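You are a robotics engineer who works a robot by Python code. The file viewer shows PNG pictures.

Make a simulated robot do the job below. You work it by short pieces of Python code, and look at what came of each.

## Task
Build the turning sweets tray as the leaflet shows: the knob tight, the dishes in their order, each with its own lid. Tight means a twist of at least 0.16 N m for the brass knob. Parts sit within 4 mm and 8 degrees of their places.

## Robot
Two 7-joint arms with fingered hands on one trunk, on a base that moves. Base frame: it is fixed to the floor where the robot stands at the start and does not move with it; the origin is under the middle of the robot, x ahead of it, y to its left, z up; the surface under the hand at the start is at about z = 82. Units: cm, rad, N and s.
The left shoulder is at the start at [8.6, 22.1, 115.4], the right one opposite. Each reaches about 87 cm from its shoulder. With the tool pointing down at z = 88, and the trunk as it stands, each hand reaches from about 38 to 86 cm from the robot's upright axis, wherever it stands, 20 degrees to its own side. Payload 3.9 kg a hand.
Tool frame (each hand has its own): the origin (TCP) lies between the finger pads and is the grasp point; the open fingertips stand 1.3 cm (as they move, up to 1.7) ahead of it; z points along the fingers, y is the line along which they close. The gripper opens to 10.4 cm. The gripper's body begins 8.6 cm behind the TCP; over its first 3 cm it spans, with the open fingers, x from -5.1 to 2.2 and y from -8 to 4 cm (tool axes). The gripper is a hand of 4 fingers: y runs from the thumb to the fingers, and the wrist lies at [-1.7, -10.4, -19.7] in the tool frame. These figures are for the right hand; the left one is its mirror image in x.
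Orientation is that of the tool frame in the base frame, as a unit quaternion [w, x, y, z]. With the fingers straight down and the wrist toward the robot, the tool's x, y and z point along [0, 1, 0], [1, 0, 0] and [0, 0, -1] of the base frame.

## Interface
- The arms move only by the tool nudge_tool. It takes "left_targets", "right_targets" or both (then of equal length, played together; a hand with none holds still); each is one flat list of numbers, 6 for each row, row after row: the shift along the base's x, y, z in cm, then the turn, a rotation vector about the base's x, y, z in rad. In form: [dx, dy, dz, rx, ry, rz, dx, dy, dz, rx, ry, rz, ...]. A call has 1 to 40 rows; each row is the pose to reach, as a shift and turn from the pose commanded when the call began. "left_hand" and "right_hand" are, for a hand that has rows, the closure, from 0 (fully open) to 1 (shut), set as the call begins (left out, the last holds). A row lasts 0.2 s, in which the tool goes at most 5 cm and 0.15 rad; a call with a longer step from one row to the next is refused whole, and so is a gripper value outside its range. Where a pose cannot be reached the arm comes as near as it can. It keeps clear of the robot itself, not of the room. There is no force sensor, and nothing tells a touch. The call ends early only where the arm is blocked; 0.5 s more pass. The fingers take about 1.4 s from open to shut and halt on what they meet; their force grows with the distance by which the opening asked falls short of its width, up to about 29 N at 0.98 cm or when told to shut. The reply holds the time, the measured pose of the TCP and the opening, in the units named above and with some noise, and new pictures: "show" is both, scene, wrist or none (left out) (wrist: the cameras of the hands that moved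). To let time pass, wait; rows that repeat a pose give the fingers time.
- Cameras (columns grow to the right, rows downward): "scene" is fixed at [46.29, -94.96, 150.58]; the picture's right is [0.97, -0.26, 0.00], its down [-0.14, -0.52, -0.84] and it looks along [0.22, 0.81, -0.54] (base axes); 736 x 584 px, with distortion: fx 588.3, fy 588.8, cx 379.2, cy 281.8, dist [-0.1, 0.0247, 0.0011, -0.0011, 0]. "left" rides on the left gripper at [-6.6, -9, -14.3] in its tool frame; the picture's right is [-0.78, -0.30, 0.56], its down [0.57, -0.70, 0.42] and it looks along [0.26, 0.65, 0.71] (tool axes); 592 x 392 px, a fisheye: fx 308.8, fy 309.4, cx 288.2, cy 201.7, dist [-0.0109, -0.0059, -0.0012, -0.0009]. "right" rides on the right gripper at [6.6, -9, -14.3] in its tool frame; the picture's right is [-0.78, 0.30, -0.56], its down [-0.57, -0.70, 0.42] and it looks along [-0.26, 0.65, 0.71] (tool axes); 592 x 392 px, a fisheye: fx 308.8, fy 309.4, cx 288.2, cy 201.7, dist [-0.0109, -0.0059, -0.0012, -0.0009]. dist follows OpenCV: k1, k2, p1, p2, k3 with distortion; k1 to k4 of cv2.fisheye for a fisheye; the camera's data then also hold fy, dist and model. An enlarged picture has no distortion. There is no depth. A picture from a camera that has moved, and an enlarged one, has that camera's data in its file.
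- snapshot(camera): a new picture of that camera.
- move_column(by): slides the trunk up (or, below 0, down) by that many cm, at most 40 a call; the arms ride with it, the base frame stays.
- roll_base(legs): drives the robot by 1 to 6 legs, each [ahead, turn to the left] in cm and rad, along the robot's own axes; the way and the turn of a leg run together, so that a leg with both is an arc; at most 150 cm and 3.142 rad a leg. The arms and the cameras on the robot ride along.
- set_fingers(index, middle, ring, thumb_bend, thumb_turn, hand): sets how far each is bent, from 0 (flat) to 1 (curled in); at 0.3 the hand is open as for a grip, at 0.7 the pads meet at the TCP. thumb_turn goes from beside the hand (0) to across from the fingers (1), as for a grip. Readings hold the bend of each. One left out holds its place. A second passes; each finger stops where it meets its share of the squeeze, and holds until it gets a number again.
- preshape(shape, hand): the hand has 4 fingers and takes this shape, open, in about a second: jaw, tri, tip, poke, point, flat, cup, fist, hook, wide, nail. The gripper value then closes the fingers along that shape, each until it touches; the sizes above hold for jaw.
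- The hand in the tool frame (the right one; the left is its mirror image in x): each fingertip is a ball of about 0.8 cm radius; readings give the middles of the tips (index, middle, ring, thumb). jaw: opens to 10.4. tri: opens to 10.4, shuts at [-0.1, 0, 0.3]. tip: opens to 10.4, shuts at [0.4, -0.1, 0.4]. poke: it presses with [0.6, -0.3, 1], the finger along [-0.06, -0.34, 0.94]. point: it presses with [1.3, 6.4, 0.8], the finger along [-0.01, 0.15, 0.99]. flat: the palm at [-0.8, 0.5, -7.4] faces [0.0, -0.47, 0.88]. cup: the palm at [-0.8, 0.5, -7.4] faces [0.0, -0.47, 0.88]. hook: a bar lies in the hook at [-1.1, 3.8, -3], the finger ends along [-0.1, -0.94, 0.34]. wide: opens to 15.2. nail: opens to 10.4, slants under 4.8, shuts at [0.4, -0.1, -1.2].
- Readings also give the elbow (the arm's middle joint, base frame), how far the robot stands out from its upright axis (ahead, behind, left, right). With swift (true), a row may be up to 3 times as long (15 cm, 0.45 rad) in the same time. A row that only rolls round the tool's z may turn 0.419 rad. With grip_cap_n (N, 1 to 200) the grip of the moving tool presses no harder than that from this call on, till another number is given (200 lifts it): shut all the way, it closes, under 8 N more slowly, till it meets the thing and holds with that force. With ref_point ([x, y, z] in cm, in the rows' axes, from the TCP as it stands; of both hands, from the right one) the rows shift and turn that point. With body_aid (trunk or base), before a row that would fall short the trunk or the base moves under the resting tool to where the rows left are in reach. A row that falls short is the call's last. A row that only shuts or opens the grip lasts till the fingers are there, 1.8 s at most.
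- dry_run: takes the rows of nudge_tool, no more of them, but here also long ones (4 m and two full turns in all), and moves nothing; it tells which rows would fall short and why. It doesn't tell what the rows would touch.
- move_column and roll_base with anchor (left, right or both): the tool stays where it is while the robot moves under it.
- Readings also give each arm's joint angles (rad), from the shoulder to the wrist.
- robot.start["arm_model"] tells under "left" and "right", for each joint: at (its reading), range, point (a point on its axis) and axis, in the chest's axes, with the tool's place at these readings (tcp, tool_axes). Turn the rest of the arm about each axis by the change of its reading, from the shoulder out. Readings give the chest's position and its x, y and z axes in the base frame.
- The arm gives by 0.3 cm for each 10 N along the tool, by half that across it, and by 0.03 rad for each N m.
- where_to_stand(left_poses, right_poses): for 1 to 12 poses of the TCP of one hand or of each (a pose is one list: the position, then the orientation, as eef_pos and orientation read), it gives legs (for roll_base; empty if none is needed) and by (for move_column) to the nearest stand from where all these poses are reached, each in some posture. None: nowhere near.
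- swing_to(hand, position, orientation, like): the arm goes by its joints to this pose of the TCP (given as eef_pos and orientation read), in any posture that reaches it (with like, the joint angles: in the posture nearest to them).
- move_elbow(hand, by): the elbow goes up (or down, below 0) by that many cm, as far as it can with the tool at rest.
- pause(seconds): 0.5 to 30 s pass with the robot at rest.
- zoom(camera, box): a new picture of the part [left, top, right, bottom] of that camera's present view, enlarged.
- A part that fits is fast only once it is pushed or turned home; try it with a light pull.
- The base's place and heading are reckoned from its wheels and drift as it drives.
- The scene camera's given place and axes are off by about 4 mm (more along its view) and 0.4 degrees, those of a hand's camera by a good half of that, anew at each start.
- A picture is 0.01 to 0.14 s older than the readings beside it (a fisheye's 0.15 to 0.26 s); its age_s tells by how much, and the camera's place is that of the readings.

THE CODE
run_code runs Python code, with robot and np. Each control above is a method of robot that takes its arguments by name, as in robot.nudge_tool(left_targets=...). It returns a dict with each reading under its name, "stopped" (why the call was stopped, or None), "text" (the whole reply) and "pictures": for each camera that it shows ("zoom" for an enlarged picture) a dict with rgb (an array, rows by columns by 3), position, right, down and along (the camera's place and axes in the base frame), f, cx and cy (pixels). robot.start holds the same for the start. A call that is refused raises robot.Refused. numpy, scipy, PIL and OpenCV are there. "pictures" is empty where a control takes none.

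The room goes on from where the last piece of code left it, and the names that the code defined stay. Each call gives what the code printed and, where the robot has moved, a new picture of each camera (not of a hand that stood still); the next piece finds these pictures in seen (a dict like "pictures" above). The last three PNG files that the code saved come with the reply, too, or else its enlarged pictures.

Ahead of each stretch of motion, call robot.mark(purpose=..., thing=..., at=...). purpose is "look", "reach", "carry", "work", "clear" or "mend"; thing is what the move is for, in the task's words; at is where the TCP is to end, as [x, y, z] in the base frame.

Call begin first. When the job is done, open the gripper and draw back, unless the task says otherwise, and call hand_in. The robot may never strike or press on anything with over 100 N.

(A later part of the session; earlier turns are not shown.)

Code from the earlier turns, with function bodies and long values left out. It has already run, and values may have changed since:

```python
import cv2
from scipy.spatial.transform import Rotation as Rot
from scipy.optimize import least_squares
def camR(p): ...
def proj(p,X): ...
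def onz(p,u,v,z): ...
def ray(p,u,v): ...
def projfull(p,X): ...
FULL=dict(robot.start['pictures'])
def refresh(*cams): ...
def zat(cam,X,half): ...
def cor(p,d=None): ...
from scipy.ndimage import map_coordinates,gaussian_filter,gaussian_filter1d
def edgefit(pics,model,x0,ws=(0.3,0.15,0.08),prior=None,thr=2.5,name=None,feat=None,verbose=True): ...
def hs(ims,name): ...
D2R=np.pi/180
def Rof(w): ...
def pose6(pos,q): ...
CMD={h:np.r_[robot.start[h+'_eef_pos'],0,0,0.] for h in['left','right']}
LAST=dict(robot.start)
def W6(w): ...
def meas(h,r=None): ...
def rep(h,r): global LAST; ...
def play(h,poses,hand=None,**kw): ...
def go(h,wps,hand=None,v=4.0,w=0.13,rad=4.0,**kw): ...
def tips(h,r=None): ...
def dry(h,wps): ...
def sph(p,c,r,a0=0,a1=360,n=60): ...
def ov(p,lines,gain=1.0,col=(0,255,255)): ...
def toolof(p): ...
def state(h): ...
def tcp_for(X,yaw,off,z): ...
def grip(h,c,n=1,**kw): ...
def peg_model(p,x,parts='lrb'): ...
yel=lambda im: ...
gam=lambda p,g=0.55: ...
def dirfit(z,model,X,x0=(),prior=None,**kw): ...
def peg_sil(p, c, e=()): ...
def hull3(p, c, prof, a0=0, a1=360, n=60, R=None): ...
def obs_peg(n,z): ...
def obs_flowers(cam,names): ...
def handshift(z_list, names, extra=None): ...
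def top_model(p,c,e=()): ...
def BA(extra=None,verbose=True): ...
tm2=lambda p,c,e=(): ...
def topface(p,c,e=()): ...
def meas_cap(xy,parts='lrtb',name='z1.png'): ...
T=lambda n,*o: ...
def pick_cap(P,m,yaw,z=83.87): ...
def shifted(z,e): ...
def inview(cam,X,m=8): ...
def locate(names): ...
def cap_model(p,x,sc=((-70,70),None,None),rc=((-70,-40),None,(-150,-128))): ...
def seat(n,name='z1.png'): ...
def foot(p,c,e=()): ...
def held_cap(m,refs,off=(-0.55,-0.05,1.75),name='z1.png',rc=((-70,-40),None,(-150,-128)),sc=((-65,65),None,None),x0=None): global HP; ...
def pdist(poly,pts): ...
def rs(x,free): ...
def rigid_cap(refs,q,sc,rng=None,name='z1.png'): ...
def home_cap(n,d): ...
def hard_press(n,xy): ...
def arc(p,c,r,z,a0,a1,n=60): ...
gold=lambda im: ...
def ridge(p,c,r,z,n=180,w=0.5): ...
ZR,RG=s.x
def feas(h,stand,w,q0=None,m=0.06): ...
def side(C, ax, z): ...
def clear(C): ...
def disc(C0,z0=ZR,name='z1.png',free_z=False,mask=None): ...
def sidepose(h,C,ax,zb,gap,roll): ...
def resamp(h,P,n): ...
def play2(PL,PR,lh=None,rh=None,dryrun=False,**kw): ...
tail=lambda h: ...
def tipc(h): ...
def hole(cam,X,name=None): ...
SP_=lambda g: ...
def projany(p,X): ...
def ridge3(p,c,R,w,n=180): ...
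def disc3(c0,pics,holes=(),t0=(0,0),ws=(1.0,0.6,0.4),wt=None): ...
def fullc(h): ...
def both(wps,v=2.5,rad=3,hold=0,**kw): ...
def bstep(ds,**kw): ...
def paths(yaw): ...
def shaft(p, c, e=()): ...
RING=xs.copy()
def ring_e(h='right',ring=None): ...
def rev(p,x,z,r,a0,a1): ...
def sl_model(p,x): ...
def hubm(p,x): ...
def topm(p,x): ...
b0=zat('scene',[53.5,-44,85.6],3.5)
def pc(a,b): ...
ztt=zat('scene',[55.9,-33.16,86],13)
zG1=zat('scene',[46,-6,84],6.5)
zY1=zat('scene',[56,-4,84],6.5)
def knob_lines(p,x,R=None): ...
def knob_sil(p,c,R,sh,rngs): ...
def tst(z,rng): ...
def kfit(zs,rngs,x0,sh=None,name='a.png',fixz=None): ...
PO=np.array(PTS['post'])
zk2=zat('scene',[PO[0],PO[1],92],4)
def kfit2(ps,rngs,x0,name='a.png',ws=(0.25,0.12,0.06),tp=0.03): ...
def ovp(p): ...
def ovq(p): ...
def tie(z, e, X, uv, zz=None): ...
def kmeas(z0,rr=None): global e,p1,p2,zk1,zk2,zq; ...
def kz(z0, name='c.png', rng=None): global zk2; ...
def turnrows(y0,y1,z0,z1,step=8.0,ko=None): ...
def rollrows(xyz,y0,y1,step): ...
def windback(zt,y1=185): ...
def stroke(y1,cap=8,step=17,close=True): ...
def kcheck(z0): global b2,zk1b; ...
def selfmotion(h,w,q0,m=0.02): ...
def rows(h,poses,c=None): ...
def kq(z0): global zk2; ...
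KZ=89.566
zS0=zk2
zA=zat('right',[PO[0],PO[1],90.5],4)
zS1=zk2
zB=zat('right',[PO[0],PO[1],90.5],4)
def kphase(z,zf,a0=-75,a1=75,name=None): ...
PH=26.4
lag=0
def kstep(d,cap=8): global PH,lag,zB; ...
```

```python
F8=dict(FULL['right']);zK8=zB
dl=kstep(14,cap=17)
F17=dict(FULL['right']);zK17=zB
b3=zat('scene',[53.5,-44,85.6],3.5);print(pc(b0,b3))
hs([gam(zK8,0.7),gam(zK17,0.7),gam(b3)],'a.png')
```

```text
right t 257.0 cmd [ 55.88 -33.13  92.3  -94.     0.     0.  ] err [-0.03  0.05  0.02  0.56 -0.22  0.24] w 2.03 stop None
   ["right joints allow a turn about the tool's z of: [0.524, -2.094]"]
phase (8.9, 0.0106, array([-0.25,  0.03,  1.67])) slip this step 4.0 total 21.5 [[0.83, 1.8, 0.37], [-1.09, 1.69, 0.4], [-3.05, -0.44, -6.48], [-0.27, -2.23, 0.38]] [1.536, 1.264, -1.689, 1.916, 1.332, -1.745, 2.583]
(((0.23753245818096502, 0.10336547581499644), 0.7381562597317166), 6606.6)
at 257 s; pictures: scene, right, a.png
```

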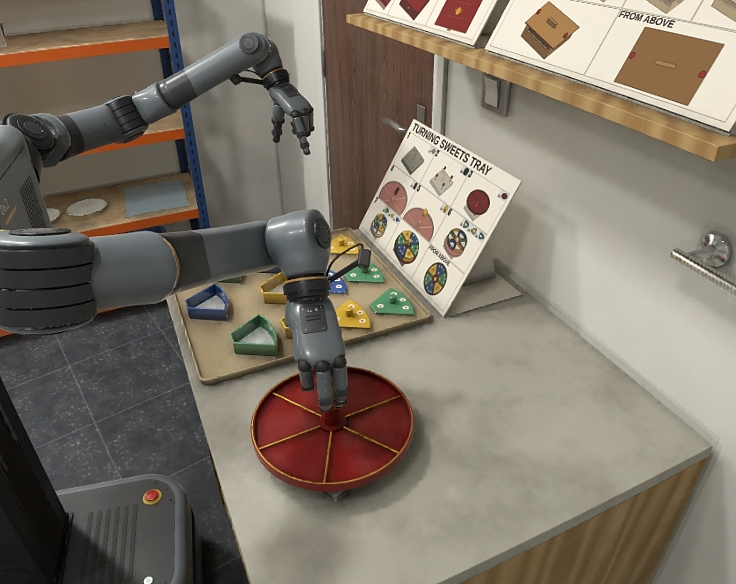

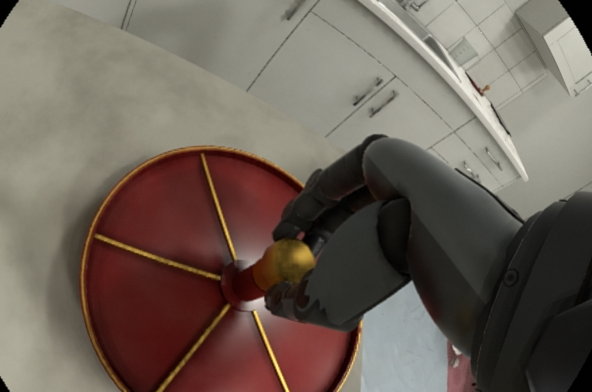

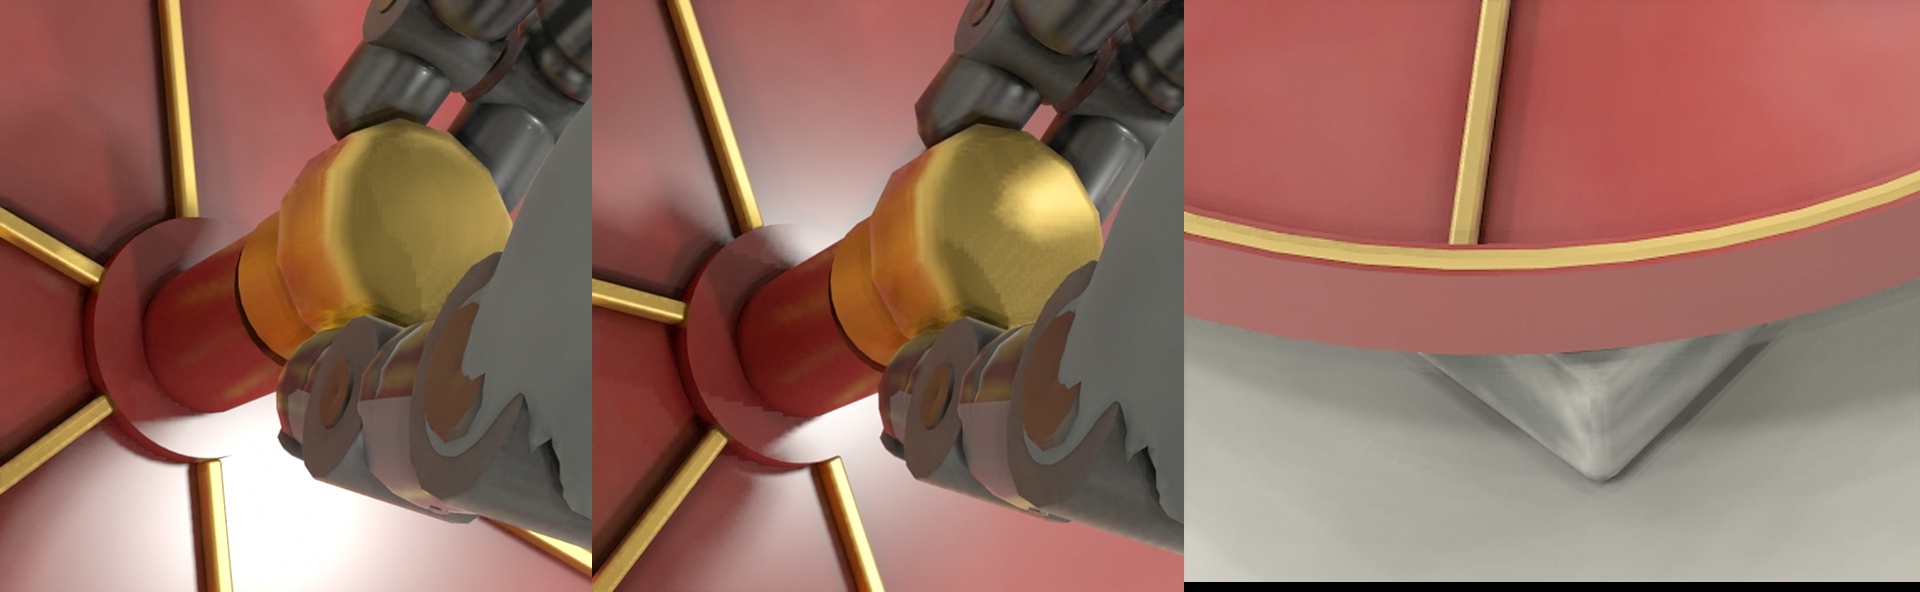

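```python
def bg_zooms(h='right'):
    return [dict(robot.zoom(camera=h,box=b)['pictures']['zoom']) for b in BOX]
BOX=[[330,55,430,135],[430,20,530,100],[240,5,340,85],[450,120,550,200],[100,0,200,80],[90,210,190,290],[160,140,260,220]]
Z1=bg_zooms()
c=CMD['right'];play('right',[c[:4]]*4,hand=1.0,grip_cap_n=1)
refresh('right');Z0=bg_zooms()
def rotdiff(Za,Zb):
    A_=[];B_=[]
    for a,b in zip(Za,Zb):
        ga=cv2.cvtColor(a['rgb'],cv2.COLOR_RGB2GRAY);gb=cv2.cvtColor(b['rgb'],cv2.COLOR_RGB2GRAY)
        pts=cv2.goodFeaturesToTrack(cv2.GaussianBlur(ga,(0,0),1.5),15,0.1,25,blockSize=9)
        if pts is None:continue
        p2_,s_,er=cv2.calcOpticalFlowPyrLK(ga,gb,pts,None,winSize=(31,31),maxLevel=3)
        ok=s_.ravel()==1
        for u,v in zip(pts[ok,0],p2_[ok,0]):
            da=np.array([(u[0]-a['cx'])/a['f'],(u[1]-a['cy'])/a['f'],1]);db=np.array([(v[0]-b['cx'])/b['f'],(v[1]-b['cy'])/b['f'],1])
            A_.append(camR(a)@da/np.linalg.norm(da));B_.append(camR(a)@db/np.linalg.norm(db))
    A_=np.array(A_);B_=np.array(B_)
    s=least_squares(lambda w:(Rot.from_rotvec(w).apply(B_)-A_).ravel()*1000,np.zeros(3),loss='cauchy',f_scale=0.3)
    print(len(A_),'resid mrad',np.median(abs(s.fun)).round(2));return s.x
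w=rotdiff(Z1[:5],Z0[:5]);print('hand turned by (deg, base axes)',np.degrees(w).round(3),'-> twist',round(-w[2]/0.03,3))
zB=zat('right',[PO[0],PO[1],90.5],4);print(kphase(zB,89.49,-20,80),LAST['right_fingertips'])
hs([Z1[0],Z0[0]],'a.png')
```

```text
right t 258.3 cmd [ 55.88 -33.13  92.3  -94.     0.     0.  ] err [ 0.11 -0.02  0.12  0.33 -0.11  0.23] w 2.24 stop None
   ["right joints allow a turn about the tool's z of: [0.524, -2.094]"]
48 resid mrad 0.11
hand turned by (deg, base axes) [ 0.071 -0.026 -0.04 ] -> twist 0.023
(8.9, 0.0074, array([-0.25, -0.24,  1.44])) [[0.79, 1.91, 0.41], [-1.12, 1.83, 0.45], [-3.01, -0.66, -5.82], [0.02, -2.32, 0.32]]
at 258 s; pictures: scene, a.png
```

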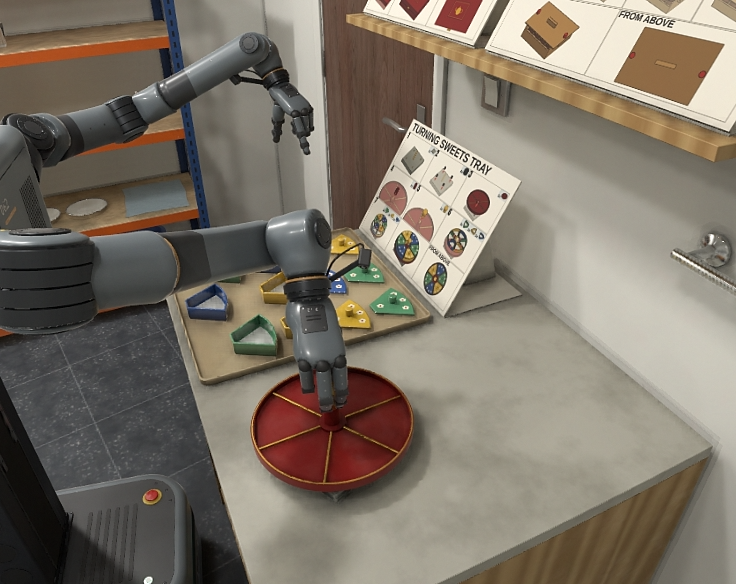

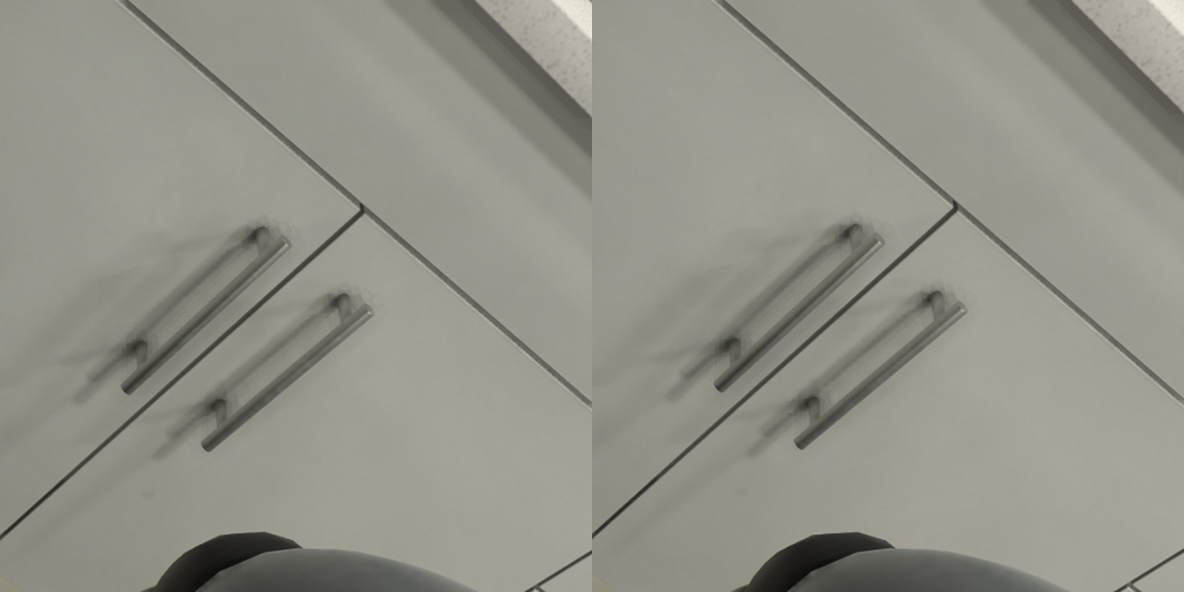

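```python
print(RG)
def ribpts(p,c,th0,rs=np.linspace(3.0,11.0,33),zr=85.88,w=0.5):
    im=gaussian_filter(p['rgb'].astype(float),(0.6,0.6,0));f=(im[...,1]-im[...,2])/(im.sum(-1)/3+20);out=[]
    full=p.get('dist') is not None and np.any(p['dist']);pf=projfull if full else proj;k=np.linspace(-w,w,41);H,W=f.shape
    for j in range(6):
        a=(th0+60*j)*D2R;d=np.array([np.cos(a),np.sin(a),0]);n=np.array([-d[1],d[0],0])
        for r in rs:
            X=np.array([c[0],c[1],zr])+r*d+k[:,None]*n;U=pf(p,X)
            if U[:,0].min()<2 or U[:,1].min()<2 or U[:,0].max()>W-3 or U[:,1].max()>H-3:continue
            v=map_coordinates(f,[U[:,1],U[:,0]],order=1);b=max(v[:4].mean(),v[-4:].mean());rr=map_coordinates(im[...,0]-im[...,1],[U[[0,-1],1],U[[0,-1],0]],order=1)
            if v.max()-b<0.25 or rr.min()<12:continue
            wv=np.clip(v-b-0.25*(v.max()-b),0,0.4*(v.max()-b));out.append((j,*(wv@U/wv.sum())))
    return np.array(out)
def ribangle(p,c,th0):
    for _ in range(2):
        O=ribpts(p,c,th0);X=np.array([onz(p,u,v,85.88) for j,u,v in O])
        def rs(x):
            a=(x[2]+60*O[:,0])*D2R;return (-(X[:,0]-x[0])*np.sin(a)+(X[:,1]-x[1])*np.cos(a))/0.02
        s=least_squares(rs,[c[0],c[1],th0],loss='soft_l1');c=s.x[:2];th0=s.x[2]
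    return s.x,len(O),np.median(abs(s.fun))*0.02
print(ribangle(cor(ztt),RING[:2],12))
def handyaw(F,TH):
    p=dict(F);p['cam']='right';p=cor(p);O=ribpts(p,RING[:2],TH[2]);U=ridge3(p,RING[:3],np.eye(3),0.55)
    D=np.array([ray(p,*u)[1] for u in U]);E=np.array([ray(p,u,v)[1] for j,u,v in O]);o=np.array(p['position']);a=(TH[2]+60*O[:,0])*D2R
    def rs(e):
        R=Rot.from_rotvec(e[3:]);o2=o+e[:3];D2=R.apply(D);E2=R.apply(E);P=o2+D2*((RING[2]-o2[2])/D2[:,2])[:,None];X=o2+E2*((85.88-o2[2])/E2[:,2])[:,None]
        return np.r_[(np.linalg.norm(P[:,:2]-RING[:2],axis=1)-RG)/0.02,(-(X[:,0]-TH[0])*np.sin(a)+(X[:,1]-TH[1])*np.cos(a))/0.02,e[:3]/0.3,e[3:]/0.006]
    s=least_squares(rs,np.zeros(6),loss='soft_l1');q=dict(F);q['cam']='right';pos,R=toolof(q);R=Rot.from_rotvec(s.x[3:]).as_matrix()@R
    return round(float(np.degrees(np.arctan2(R[1,1]-R[0,0],R[0,1]+R[1,0]))),3),len(O),s.x.round(4)
TH=ribangle(cor(ztt),RING[:2],12)[0];FR=dict(FULL['right'])
for F in (F8,F17,FR):print(handyaw(F,TH))
```

```text
11.853634650903363
(array([ 55.954, -32.985,  12.81 ]), 189, np.float64(0.004073318304555151))
(-79.089, 58, array([-0.277,  0.446, -0.372, -0.01 , -0.006,  0.013]))
(-93.075, 60, array([ 0.236,  0.286, -0.34 , -0.006,  0.008,  0.008]))
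(-93.189, 61, array([ 0.105,  0.285, -0.467, -0.009,  0.007,  0.011]))
at 258 s; pictures: none, as the robot has not moved
```

```python
def tstep(d,cap):
    dl=kstep(d,cap);hy=handyaw(FULL['right'],TH);print('lag',round(hy[0]-CMD['right'][3],3),hy[1]);b3=zat('scene',[53.5,-44,85.6],3.5);print('base',np.round(pc(b0,b3)[0],2));return b3
c=CMD['right'];play('right',[c[:4]],hand=1.0,grip_cap_n=24)
b3=tstep(10,24);zK24=zB
hs([gam(zK17,0.7),gam(zK24,0.7),gam(b3)],'a.png')
```

```text
right t 259.0 cmd [ 55.88 -33.13  92.3  -94.     0.     0.  ] err [ 0.12  0.03  0.07  0.33 -0.11  0.23] w 2.21 stop None
   ["right joints allow a turn about the tool's z of: [0.524, -2.094]"]
right t 260.0 cmd [  55.88  -33.13   92.3  -104.      0.      0.  ] err [ 0.07 -0.04  0.05  0.56  0.    0.  ] w 2.08 stop None
   ["right joints allow a turn about the tool's z of: [0.349, -2.269]"]
phase (5.1, 0.0108, array([-0.21, -0.19,  1.49])) slip this step 6.2 total 27.7 [[0.81, 1.74, 0.31], [-1.07, 1.75, 0.45], [-2.99, -0.46, -6.37], [-0.25, -2.11, 0.17]] [1.527, 1.215, -1.66, 1.833, 1.428, -1.808, 2.702]
lag 1.043 26
Traceback (most recent call last):
  File "code143", line 5, in <module>
    b3=tstep(10,24);zK24=zB
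  File "code143", line 3, in tstep
    dl=kstep(d,cap);hy=handyaw(FULL['right'],TH);print('lag',round(hy[0]-CMD['right'][3],3),hy[1]);b3=zat('scene',[53.5,-44,85.6],3.5);print('base',np.round(pc(b0,b3)[0],2));return b3
                                                                                                                                                    ~~~~~~~~^^^^^^^^^^^^^^^^
ValueError: setting an array element with a sequence. The requested array has an inhomogeneous shape after 1 dimensions. The detected shape was (2,) + inhomogeneous part.
at 260 s; pictures: scene, right, a.png
```

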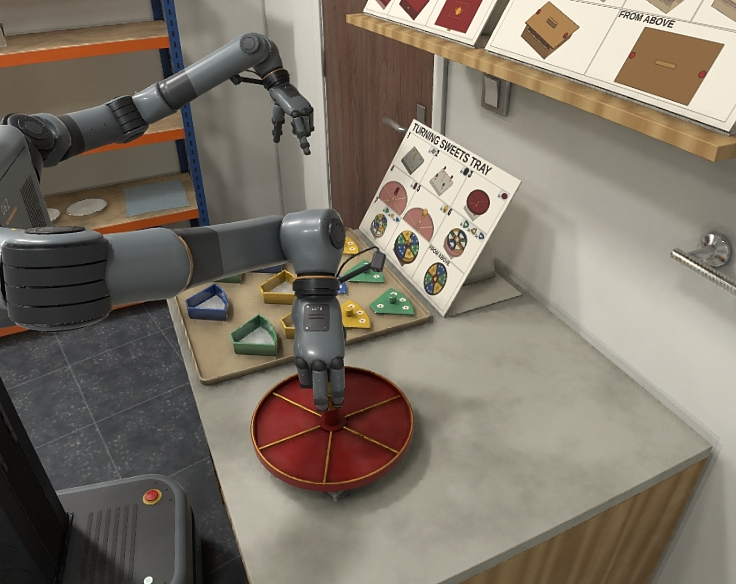

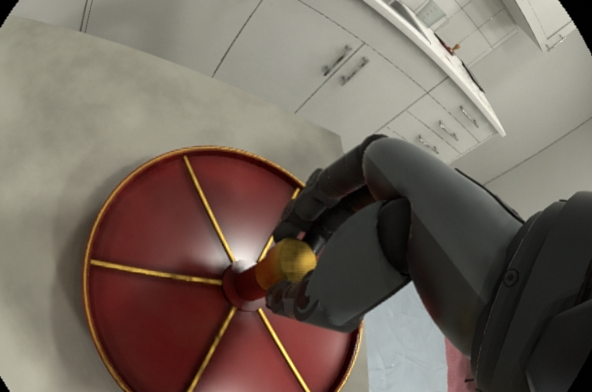

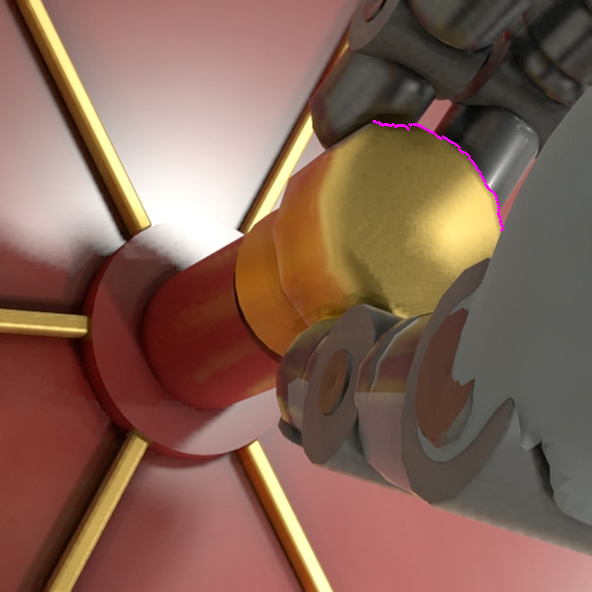

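```python
zK24=zB;F24=dict(FULL['right'])
def tstep(d,cap):
    dl=kstep(d,cap);hy=handyaw(FULL['right'],TH);print('lag',round(hy[0]-CMD['right'][3],3),hy[1]);b3=zat('scene',[53.5,-44,85.6],3.5);print('base',np.round(pc(b0,b3)[0][0],2));return b3
def rect(p,c,z,half,n=560,g=0.7):
    s=np.linspace(-half,half,n);X=np.stack([c[0]+s[None]+0*s[:,None],c[1]-s[:,None]+0*s[None],np.full((n,n),z)],-1);U=proj(p,X).astype(np.float32)
    return cv2.remap(gam(p,g)['rgb'],U[...,0],U[...,1],cv2.INTER_CUBIC)
ims=[]
for z,F in ((zK8,F8),(zK17,F17),(zK24,F24)):
    e=handyaw(F,TH)[2];im=rect(shifted(z,e),PO,89.48+3.2,3.2).copy()
    for a in range(0,360,30):cv2.line(im,(int(280+110*np.cos(a*D2R)),int(280-110*np.sin(a*D2R))),(int(280+125*np.cos(a*D2R)),int(280-125*np.sin(a*D2R))),(0,255,255),1)
    ims.append(im)
hs(ims,'a.png')
b3=zat('scene',[53.5,-44,85.6],3.5);print(pc(b0,b3));zs1=zat('scene',[PO[0],PO[1],91.0],3);hs([zs1,gam(b3)],'b.png')
```

```text
(((0.2239704495634669, 0.14911909519895516), 0.7529584058973524), 6606.6)
at 260 s; pictures: a.png, b.png
```

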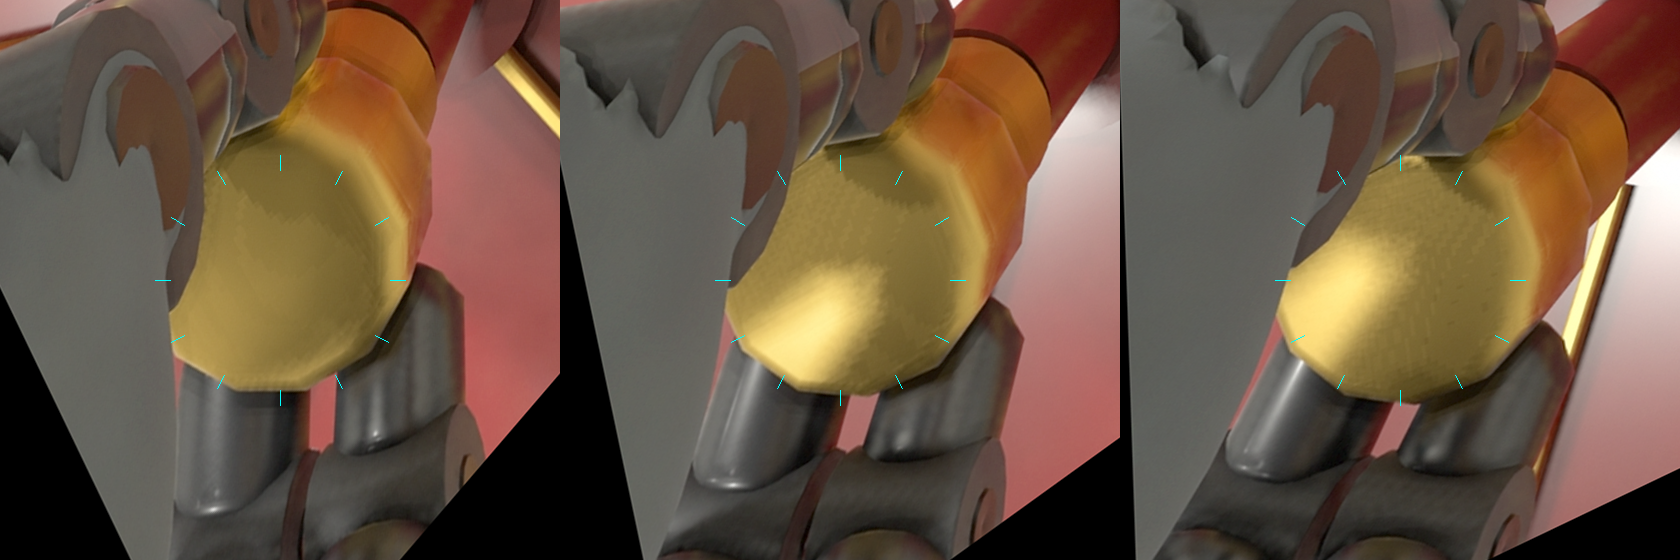

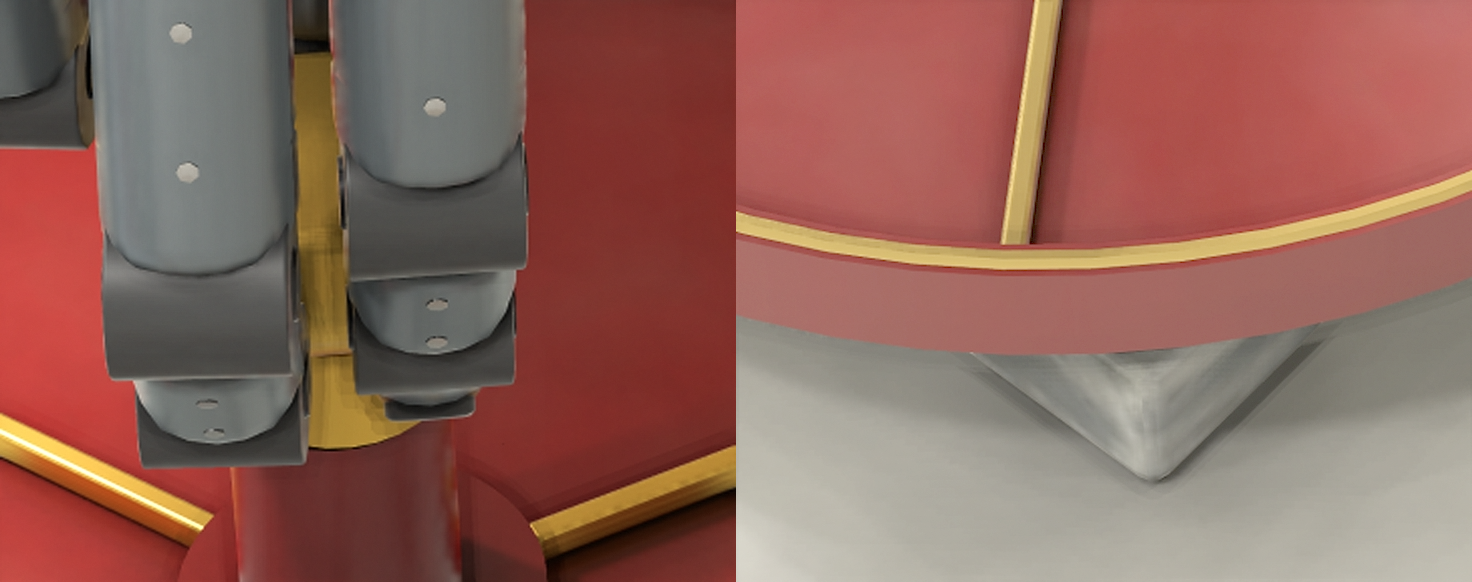

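```python
def norm_view(z,f=1800,box=(-0.14,0.0,0.16,0.42)):
    xs=np.arange(box[0],box[2],1/f);ys=np.arange(box[1],box[3],1/f)
    return cv2.remap(gam(z,0.6)['rgb'],(z['cx']+z['f']*xs[None]+0*ys[:,None]).astype(np.float32),(z['cy']+z['f']*ys[:,None]+0*xs[None]).astype(np.float32),cv2.INTER_CUBIC)
ims=[]
for z in (zA,zK8,zK17,zK24):
    im=norm_view(z,1500).copy()
    for k in range(0,700,50):cv2.line(im,(k,0),(k,700),(0,255,255),1);cv2.line(im,(0,k),(700,k),(0,255,255),1)
    ims.append(im)
hs(ims,'a.png')
p=dict(zK24);p['cam']='right';pos,R=toolof(p)
def nv(X):q=(pos+R@np.array(X)-p['position'])@camR(p);return ((q[:2]/q[2]-[-0.14,0])*1500).round(1)
print(nv([0,-2.3,0.3]),nv([0.25,-2.3,0.3]),nv([0,-2.05,0.3]),nv([0.8,1.8,0.4]),nv([1.05,1.8,0.4]))
```

```text
[116.1 474.4] [ 98.2 463.3] [123.7 454.1] [171.1 153.7] [155.7 142.9]
at 260 s; pictures: a.png
```

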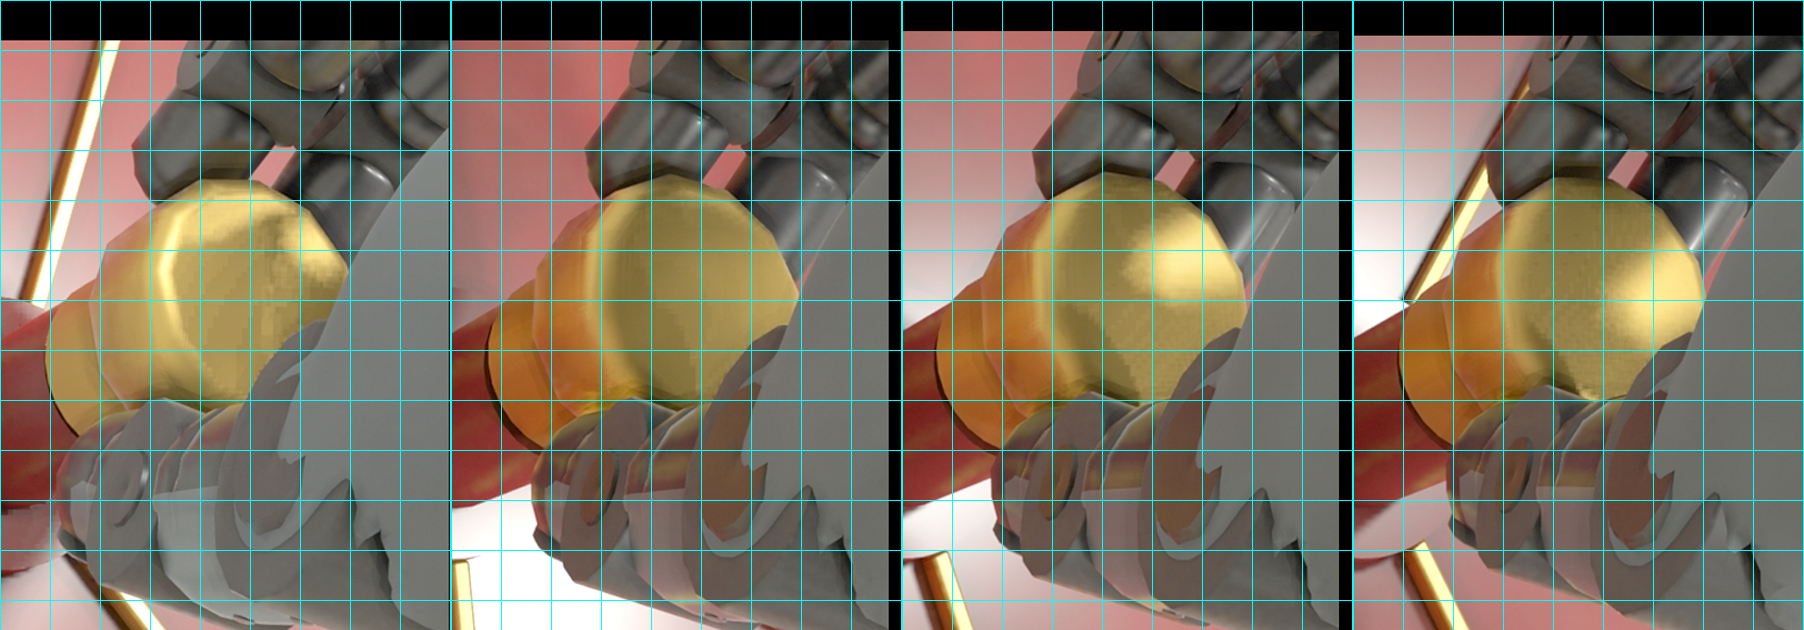

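```python
c=CMD['right'].copy()
for d in (17,14,12):
    P=rollrows(c[:3],c[3],c[3]-d,9);tx=robot.dry_run(right_targets=rows('right',np.array([W6(p) for p in P])))['text'].split('\n')[0];print(d,tx[:100])
    if tx.startswith('every'):break
d=min(d,15)
robot.mark(purpose='work',thing='brass knob',at=list(c[:3]))
P=rollrows(c[:3],c[3],c[3]-d,9);r=play('right',P,hand=1.0,grip_cap_n=200,show='wrist')
Fm=dict(r['pictures']['right']);print(Fm.get('age_s'),handyaw(Fm,TH),CMD['right'][3])
refresh('right');F29=dict(FULL['right']);zK29=zat('right',[PO[0],PO[1],90.5],4);print(handyaw(F29,TH),LAST['right_fingertips'])
BOX=[[300,25,400,105],[400,80,500,160],[200,0,300,80],[420,10,520,90],[60,0,160,80]];Z1=bg_zooms()
ims=[]
for z,F in ((zK24,F24),(zK29,F29)):
    e=handyaw(F,TH)[2];ims.append(rect(shifted(z,e),PO,89.48+3.2,3.2))
b3=zat('scene',[53.5,-44,85.6],3.5);print(pc(b0,b3))
hs(ims+[gam(b3)],'a.png')
```

```text
17 every row is in reach
right t 261.1 cmd [  55.88  -33.13   92.3  -119.      0.      0.  ] err [ 0.2  -0.07  0.08  0.4  -0.28 -0.17] w 1.86 stop None
   ["right joints allow a turn about the tool's z of: [0.175, -2.443]"]
0.228 (-117.548, 51, array([ 0.035,  0.465, -0.324, -0.008,  0.001,  0.018])) -119.0
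(-117.544, 51, array([ 0.037,  0.465, -0.327, -0.008,  0.001,  0.018])) [[0.82, 1.57, 0.4], [-1.07, 1.75, 0.45], [-2.99, -0.46, -6.37], [-0.41, -2.09, 0.23]]
(((0.18445855331555094, 0.1982452679870903), 0.7902368296983507), 6606.6)
at 261 s; pictures: scene, right, a.png
```

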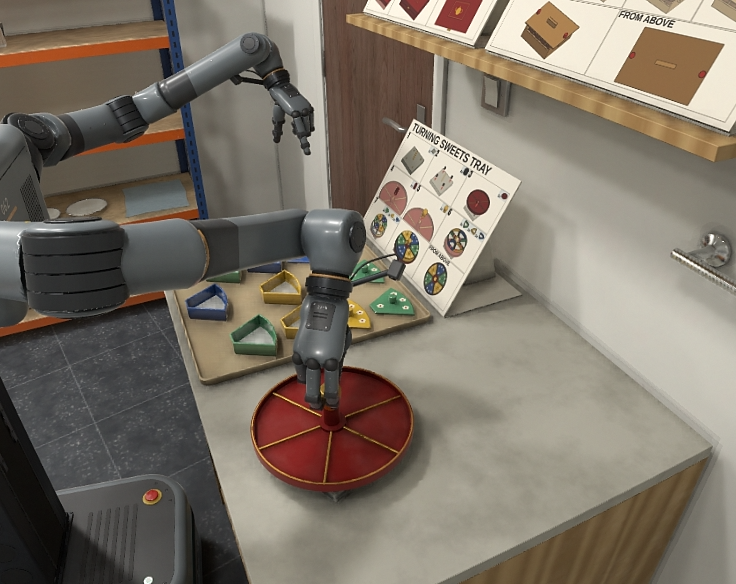

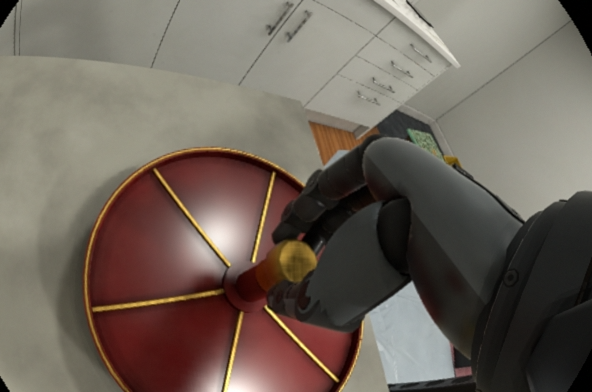

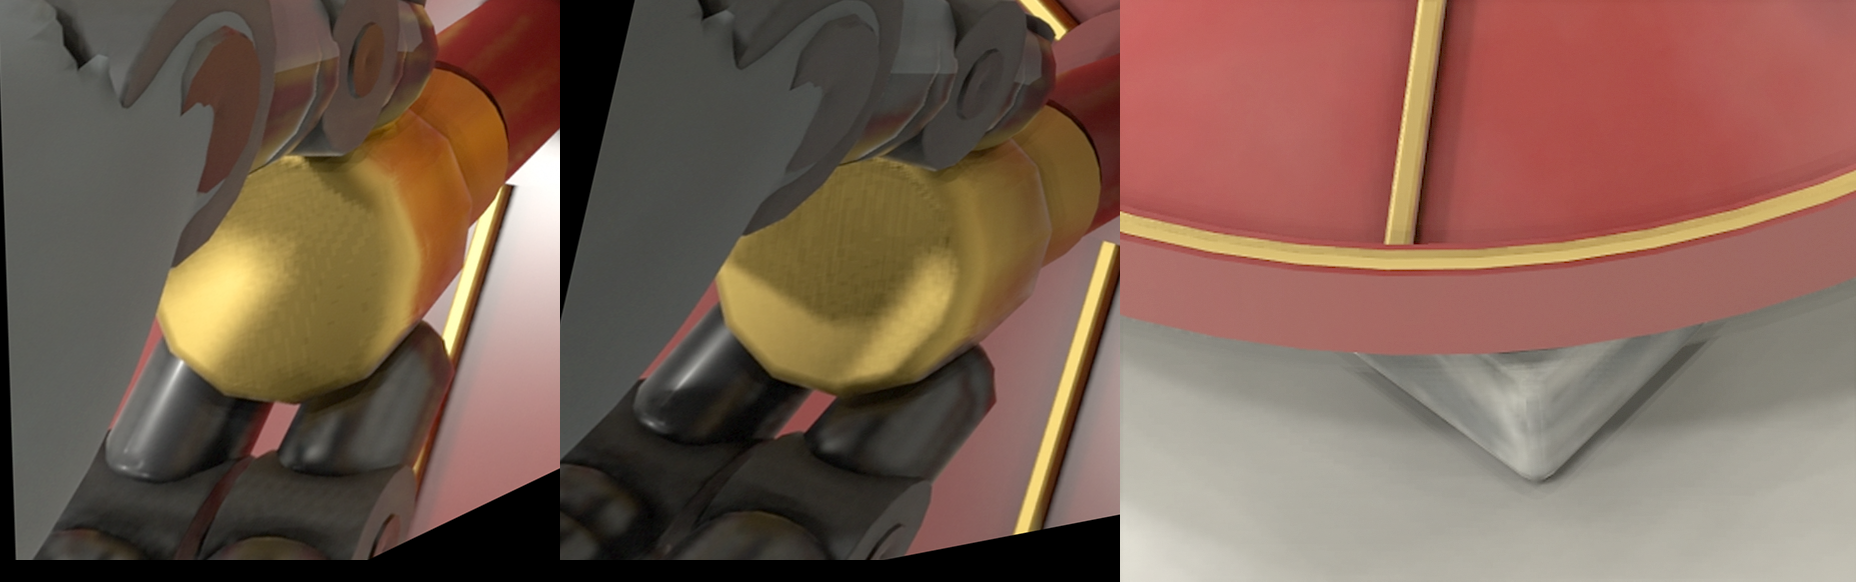

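```python
c=CMD['right'].copy()
robot.mark(purpose='clear',thing='brass knob',at=list(c[:3]))
play('right',[c[:4]]*2,hand=0.57)
refresh('right','scene');Z0=bg_zooms();F0=dict(FULL['right']);zK0=zat('right',[PO[0],PO[1],90.5],4)
w=rotdiff(Z1,Z0);print('hand turned by (deg, base axes)',np.degrees(w).round(3),'-> twist',round(-w[2]/0.03,3));print(handyaw(F0,TH),LAST['right_fingertips'])
ims=[]
for z,F in ((zK29,F29),(zK0,F0)):
    e=handyaw(F,TH)[2];ims.append(rect(shifted(z,e),PO,89.48+3.2,3.2))
hs(ims,'a.png')
```

```text
right t 262.6 cmd [  55.88  -33.13   92.3  -119.      0.      0.  ] err [-0.01 -0.09 -0.03 -0.07 -0.03 -0.11] w 4.5 stop None
   ["right joints allow a turn about the tool's z of: [0.175, -2.443]"]
47 resid mrad 0.08
hand turned by (deg, base axes) [ 0.105  0.341 -1.172] -> twist 0.682
(-118.91, 80, array([ 0.096,  0.257, -0.304, -0.006,  0.003,  0.004])) [[0.98, 2.96, 0.4], [-1.07, 3.03, 0.42], [-2.92, -0.69, -5.45], [0.02, -3.19, 0.32]]
at 263 s; pictures: scene, right, a.png
```

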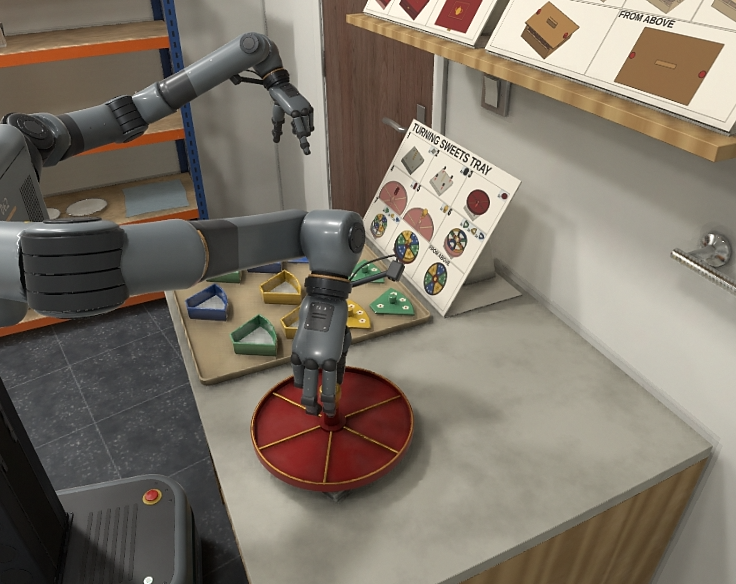

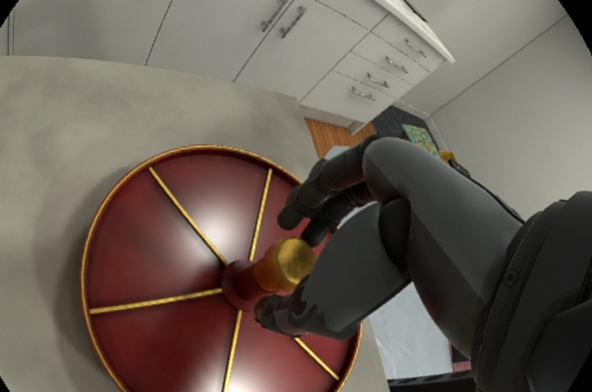

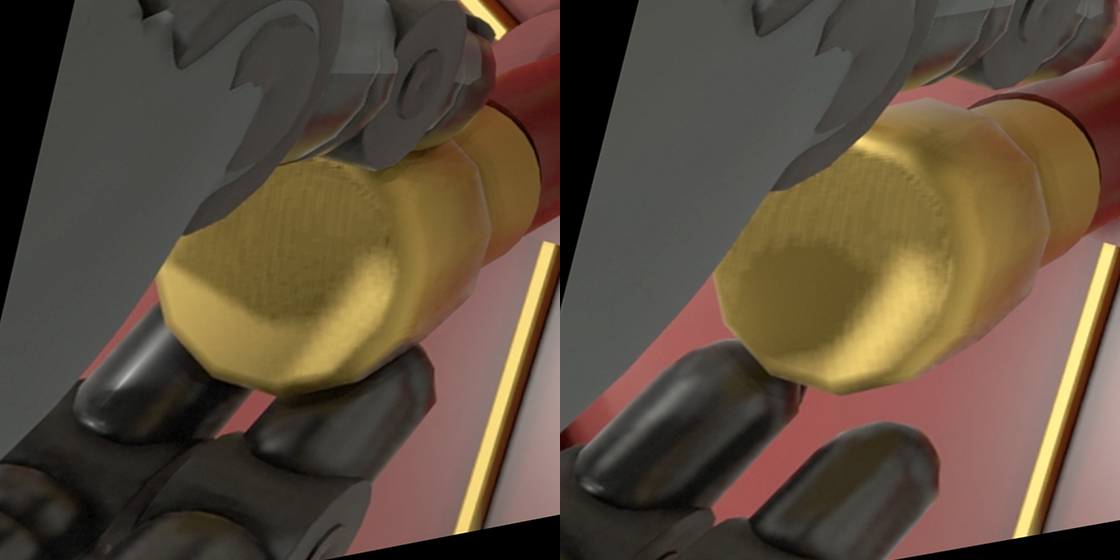

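```python
from scipy.spatial import ConvexHull
def dpoly(sh):
    L,yi,R,yo=sh[:4];a=np.arcsin(yo/R);an=np.linspace(-a,a,5)
    return np.vstack([[-L,-yi],np.c_[R*np.cos(an)-R,R*np.sin(an)],[-L,yi]])
def inset(P,d):
    E=np.roll(P,-1,0)-P;N=np.c_[E[:,1],-E[:,0]];N/=np.linalg.norm(N,axis=1)[:,None];Np=np.roll(N,1,0)
    return P-d*(N+Np)/(1+(N*Np).sum(1))[:,None]
def poseR(x):return Rot.from_rotvec([0,0,x[3]*D2R]).as_matrix()@Rot.from_rotvec([x[4]*D2R,x[5]*D2R,0]).as_matrix()
def dverts(x,sh):
    P=dpoly(sh);H=sh[4];V=np.vstack([np.c_[inset(P,d),np.full(7,z)] for z,d in ((0,0.1),(0.12,0),(H-0.06,0),(H,0.06))])
    return V@poseR(x).T+np.array(x[:3])
chroma=lambda im:np.stack([im[...,0],im[...,1],im[...,2]],-1)/(im.sum(-1,keepdims=True)+25)*400
def hull_edges(p,V,mask=None,sp=0.15):
    U=proj(p,V);hv=ConvexHull(U).vertices;out=[]
    for i,j in zip(hv,np.roll(hv,-1)):
        l=np.linalg.norm(V[i]-V[j])
        if l<0.7:continue
        t=np.arange(0.25,l-0.24,sp)/l
        if mask is not None:t=t[mask(p,V[i]+t[:,None]*(V[j]-V[i]))]
        if len(t)>2:out.append((i,j,t))
    return out
DSH=[7.8,1.47,11.4,5.33,2.7]
def dishfit(ps,x0,free_shape=False,fixz=None,tilt=0.01,name='a.png',ws=(0.5,0.25,0.12,0.07),mask=None,verts=None,sh=None,thr=2.0,zs=0.005):
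    verts=verts or dverts;sh0=np.array(DSH if sh is None else sh);x=np.r_[W6(x0),sh0] if free_shape else W6(x0)
    S=lambda x:x[6:] if free_shape else sh0
    for k,w in enumerate([ws[:2],ws[2:]]):
        for p in ps:p['ed']=hull_edges(p,verts(x,S(x)),mask)
        def m(p,x):
            V=verts(x,S(x));return [V[i]+t[:,None]*(V[j]-V[i]) for i,j,t in p['ed']]
        pr=lambda x:[x[4]/tilt,x[5]/tilt]+([(x[2]-fixz)/zs] if fixz else [])+(list((x[6:]-sh0)/0.5) if free_shape else [])
        x=edgefit(ps,m,x,ws=w,prior=pr,name=name if k else None,feat=chroma,verbose=bool(k),thr=thr)
    return x
def d0(oR,oL,iR,iL,z=82.09):
    mo=(np.array(oR)+oL)/2;mi=(np.array(iR)+iL)/2;d=mo-mi;d/=np.linalg.norm(d);c=mo+d*1.3;return [c[0],c[1],z,np.degrees(np.arctan2(d[1],d[0]))]
DI={'Y1':d0((59.5,-8.9),(57.7,1.6),(52.2,-6.3),(51.75,-3.4)),'G2':d0((45.3,15.8),(43.4,26.2),(38.05,18.3),(37.4,21.2)),'B1':d0((41.5,2.7),(39.3,12.4),(34.4,5.5),(33.9,8.3)),
 'G1':d0((50.05,-10.55),(48.05,-0.45),(42.75,-8.25),(42.25,-5.35)),'Y2':d0((56.75,4.15),(54.85,14.45),(49.45,6.85),(49.0,9.65)),'B2':d0((54.45,17.55),(52.4,27.65),(47.25,20.05),(46.85,22.45))}
print({k:np.round(v,2) for k,v in DI.items()})
lG1=zat('left',[46,-6,84],7);lY1=zat('left',[56,-4,84],7)
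a=dishfit([cor(zG1),cor(lG1)],DI['G1'],True,82.09,name='a.png')
b=dishfit([cor(zY1),cor(lY1)],DI['Y1'],True,82.09,name='b.png')
```

```text
{'Y1': array([59.88, -3.42, 82.09, 10.27]), 'G2': array([45.63, 21.24, 82.09, 10.68]), 'B1': array([41.69,  7.68, 82.09,  5.94]), 'G1': array([50.33, -5.25, 82.09, 11.23]), 'Y2': array([57.08,  9.51, 82.09,  9.07]), 'B2': array([54.7 , 22.87, 82.09, 11.96])}
fit [50.278 -5.798 82.357 10.276  0.    -0.     7.638  1.611 11.94   5.343  2.758] n [175, 188] med 0.017
code148:4: RuntimeWarning: invalid value encountered in arcsin
  L,yi,R,yo=sh[:4];a=np.arcsin(yo/R);an=np.linspace(-a,a,5)
fit [60.037 -3.767 82.598  9.961  0.001 -0.     8.134  1.717 11.836  5.626  2.319] n [195, 202] med 0.01
at 263 s; pictures: a.png, b.png
```

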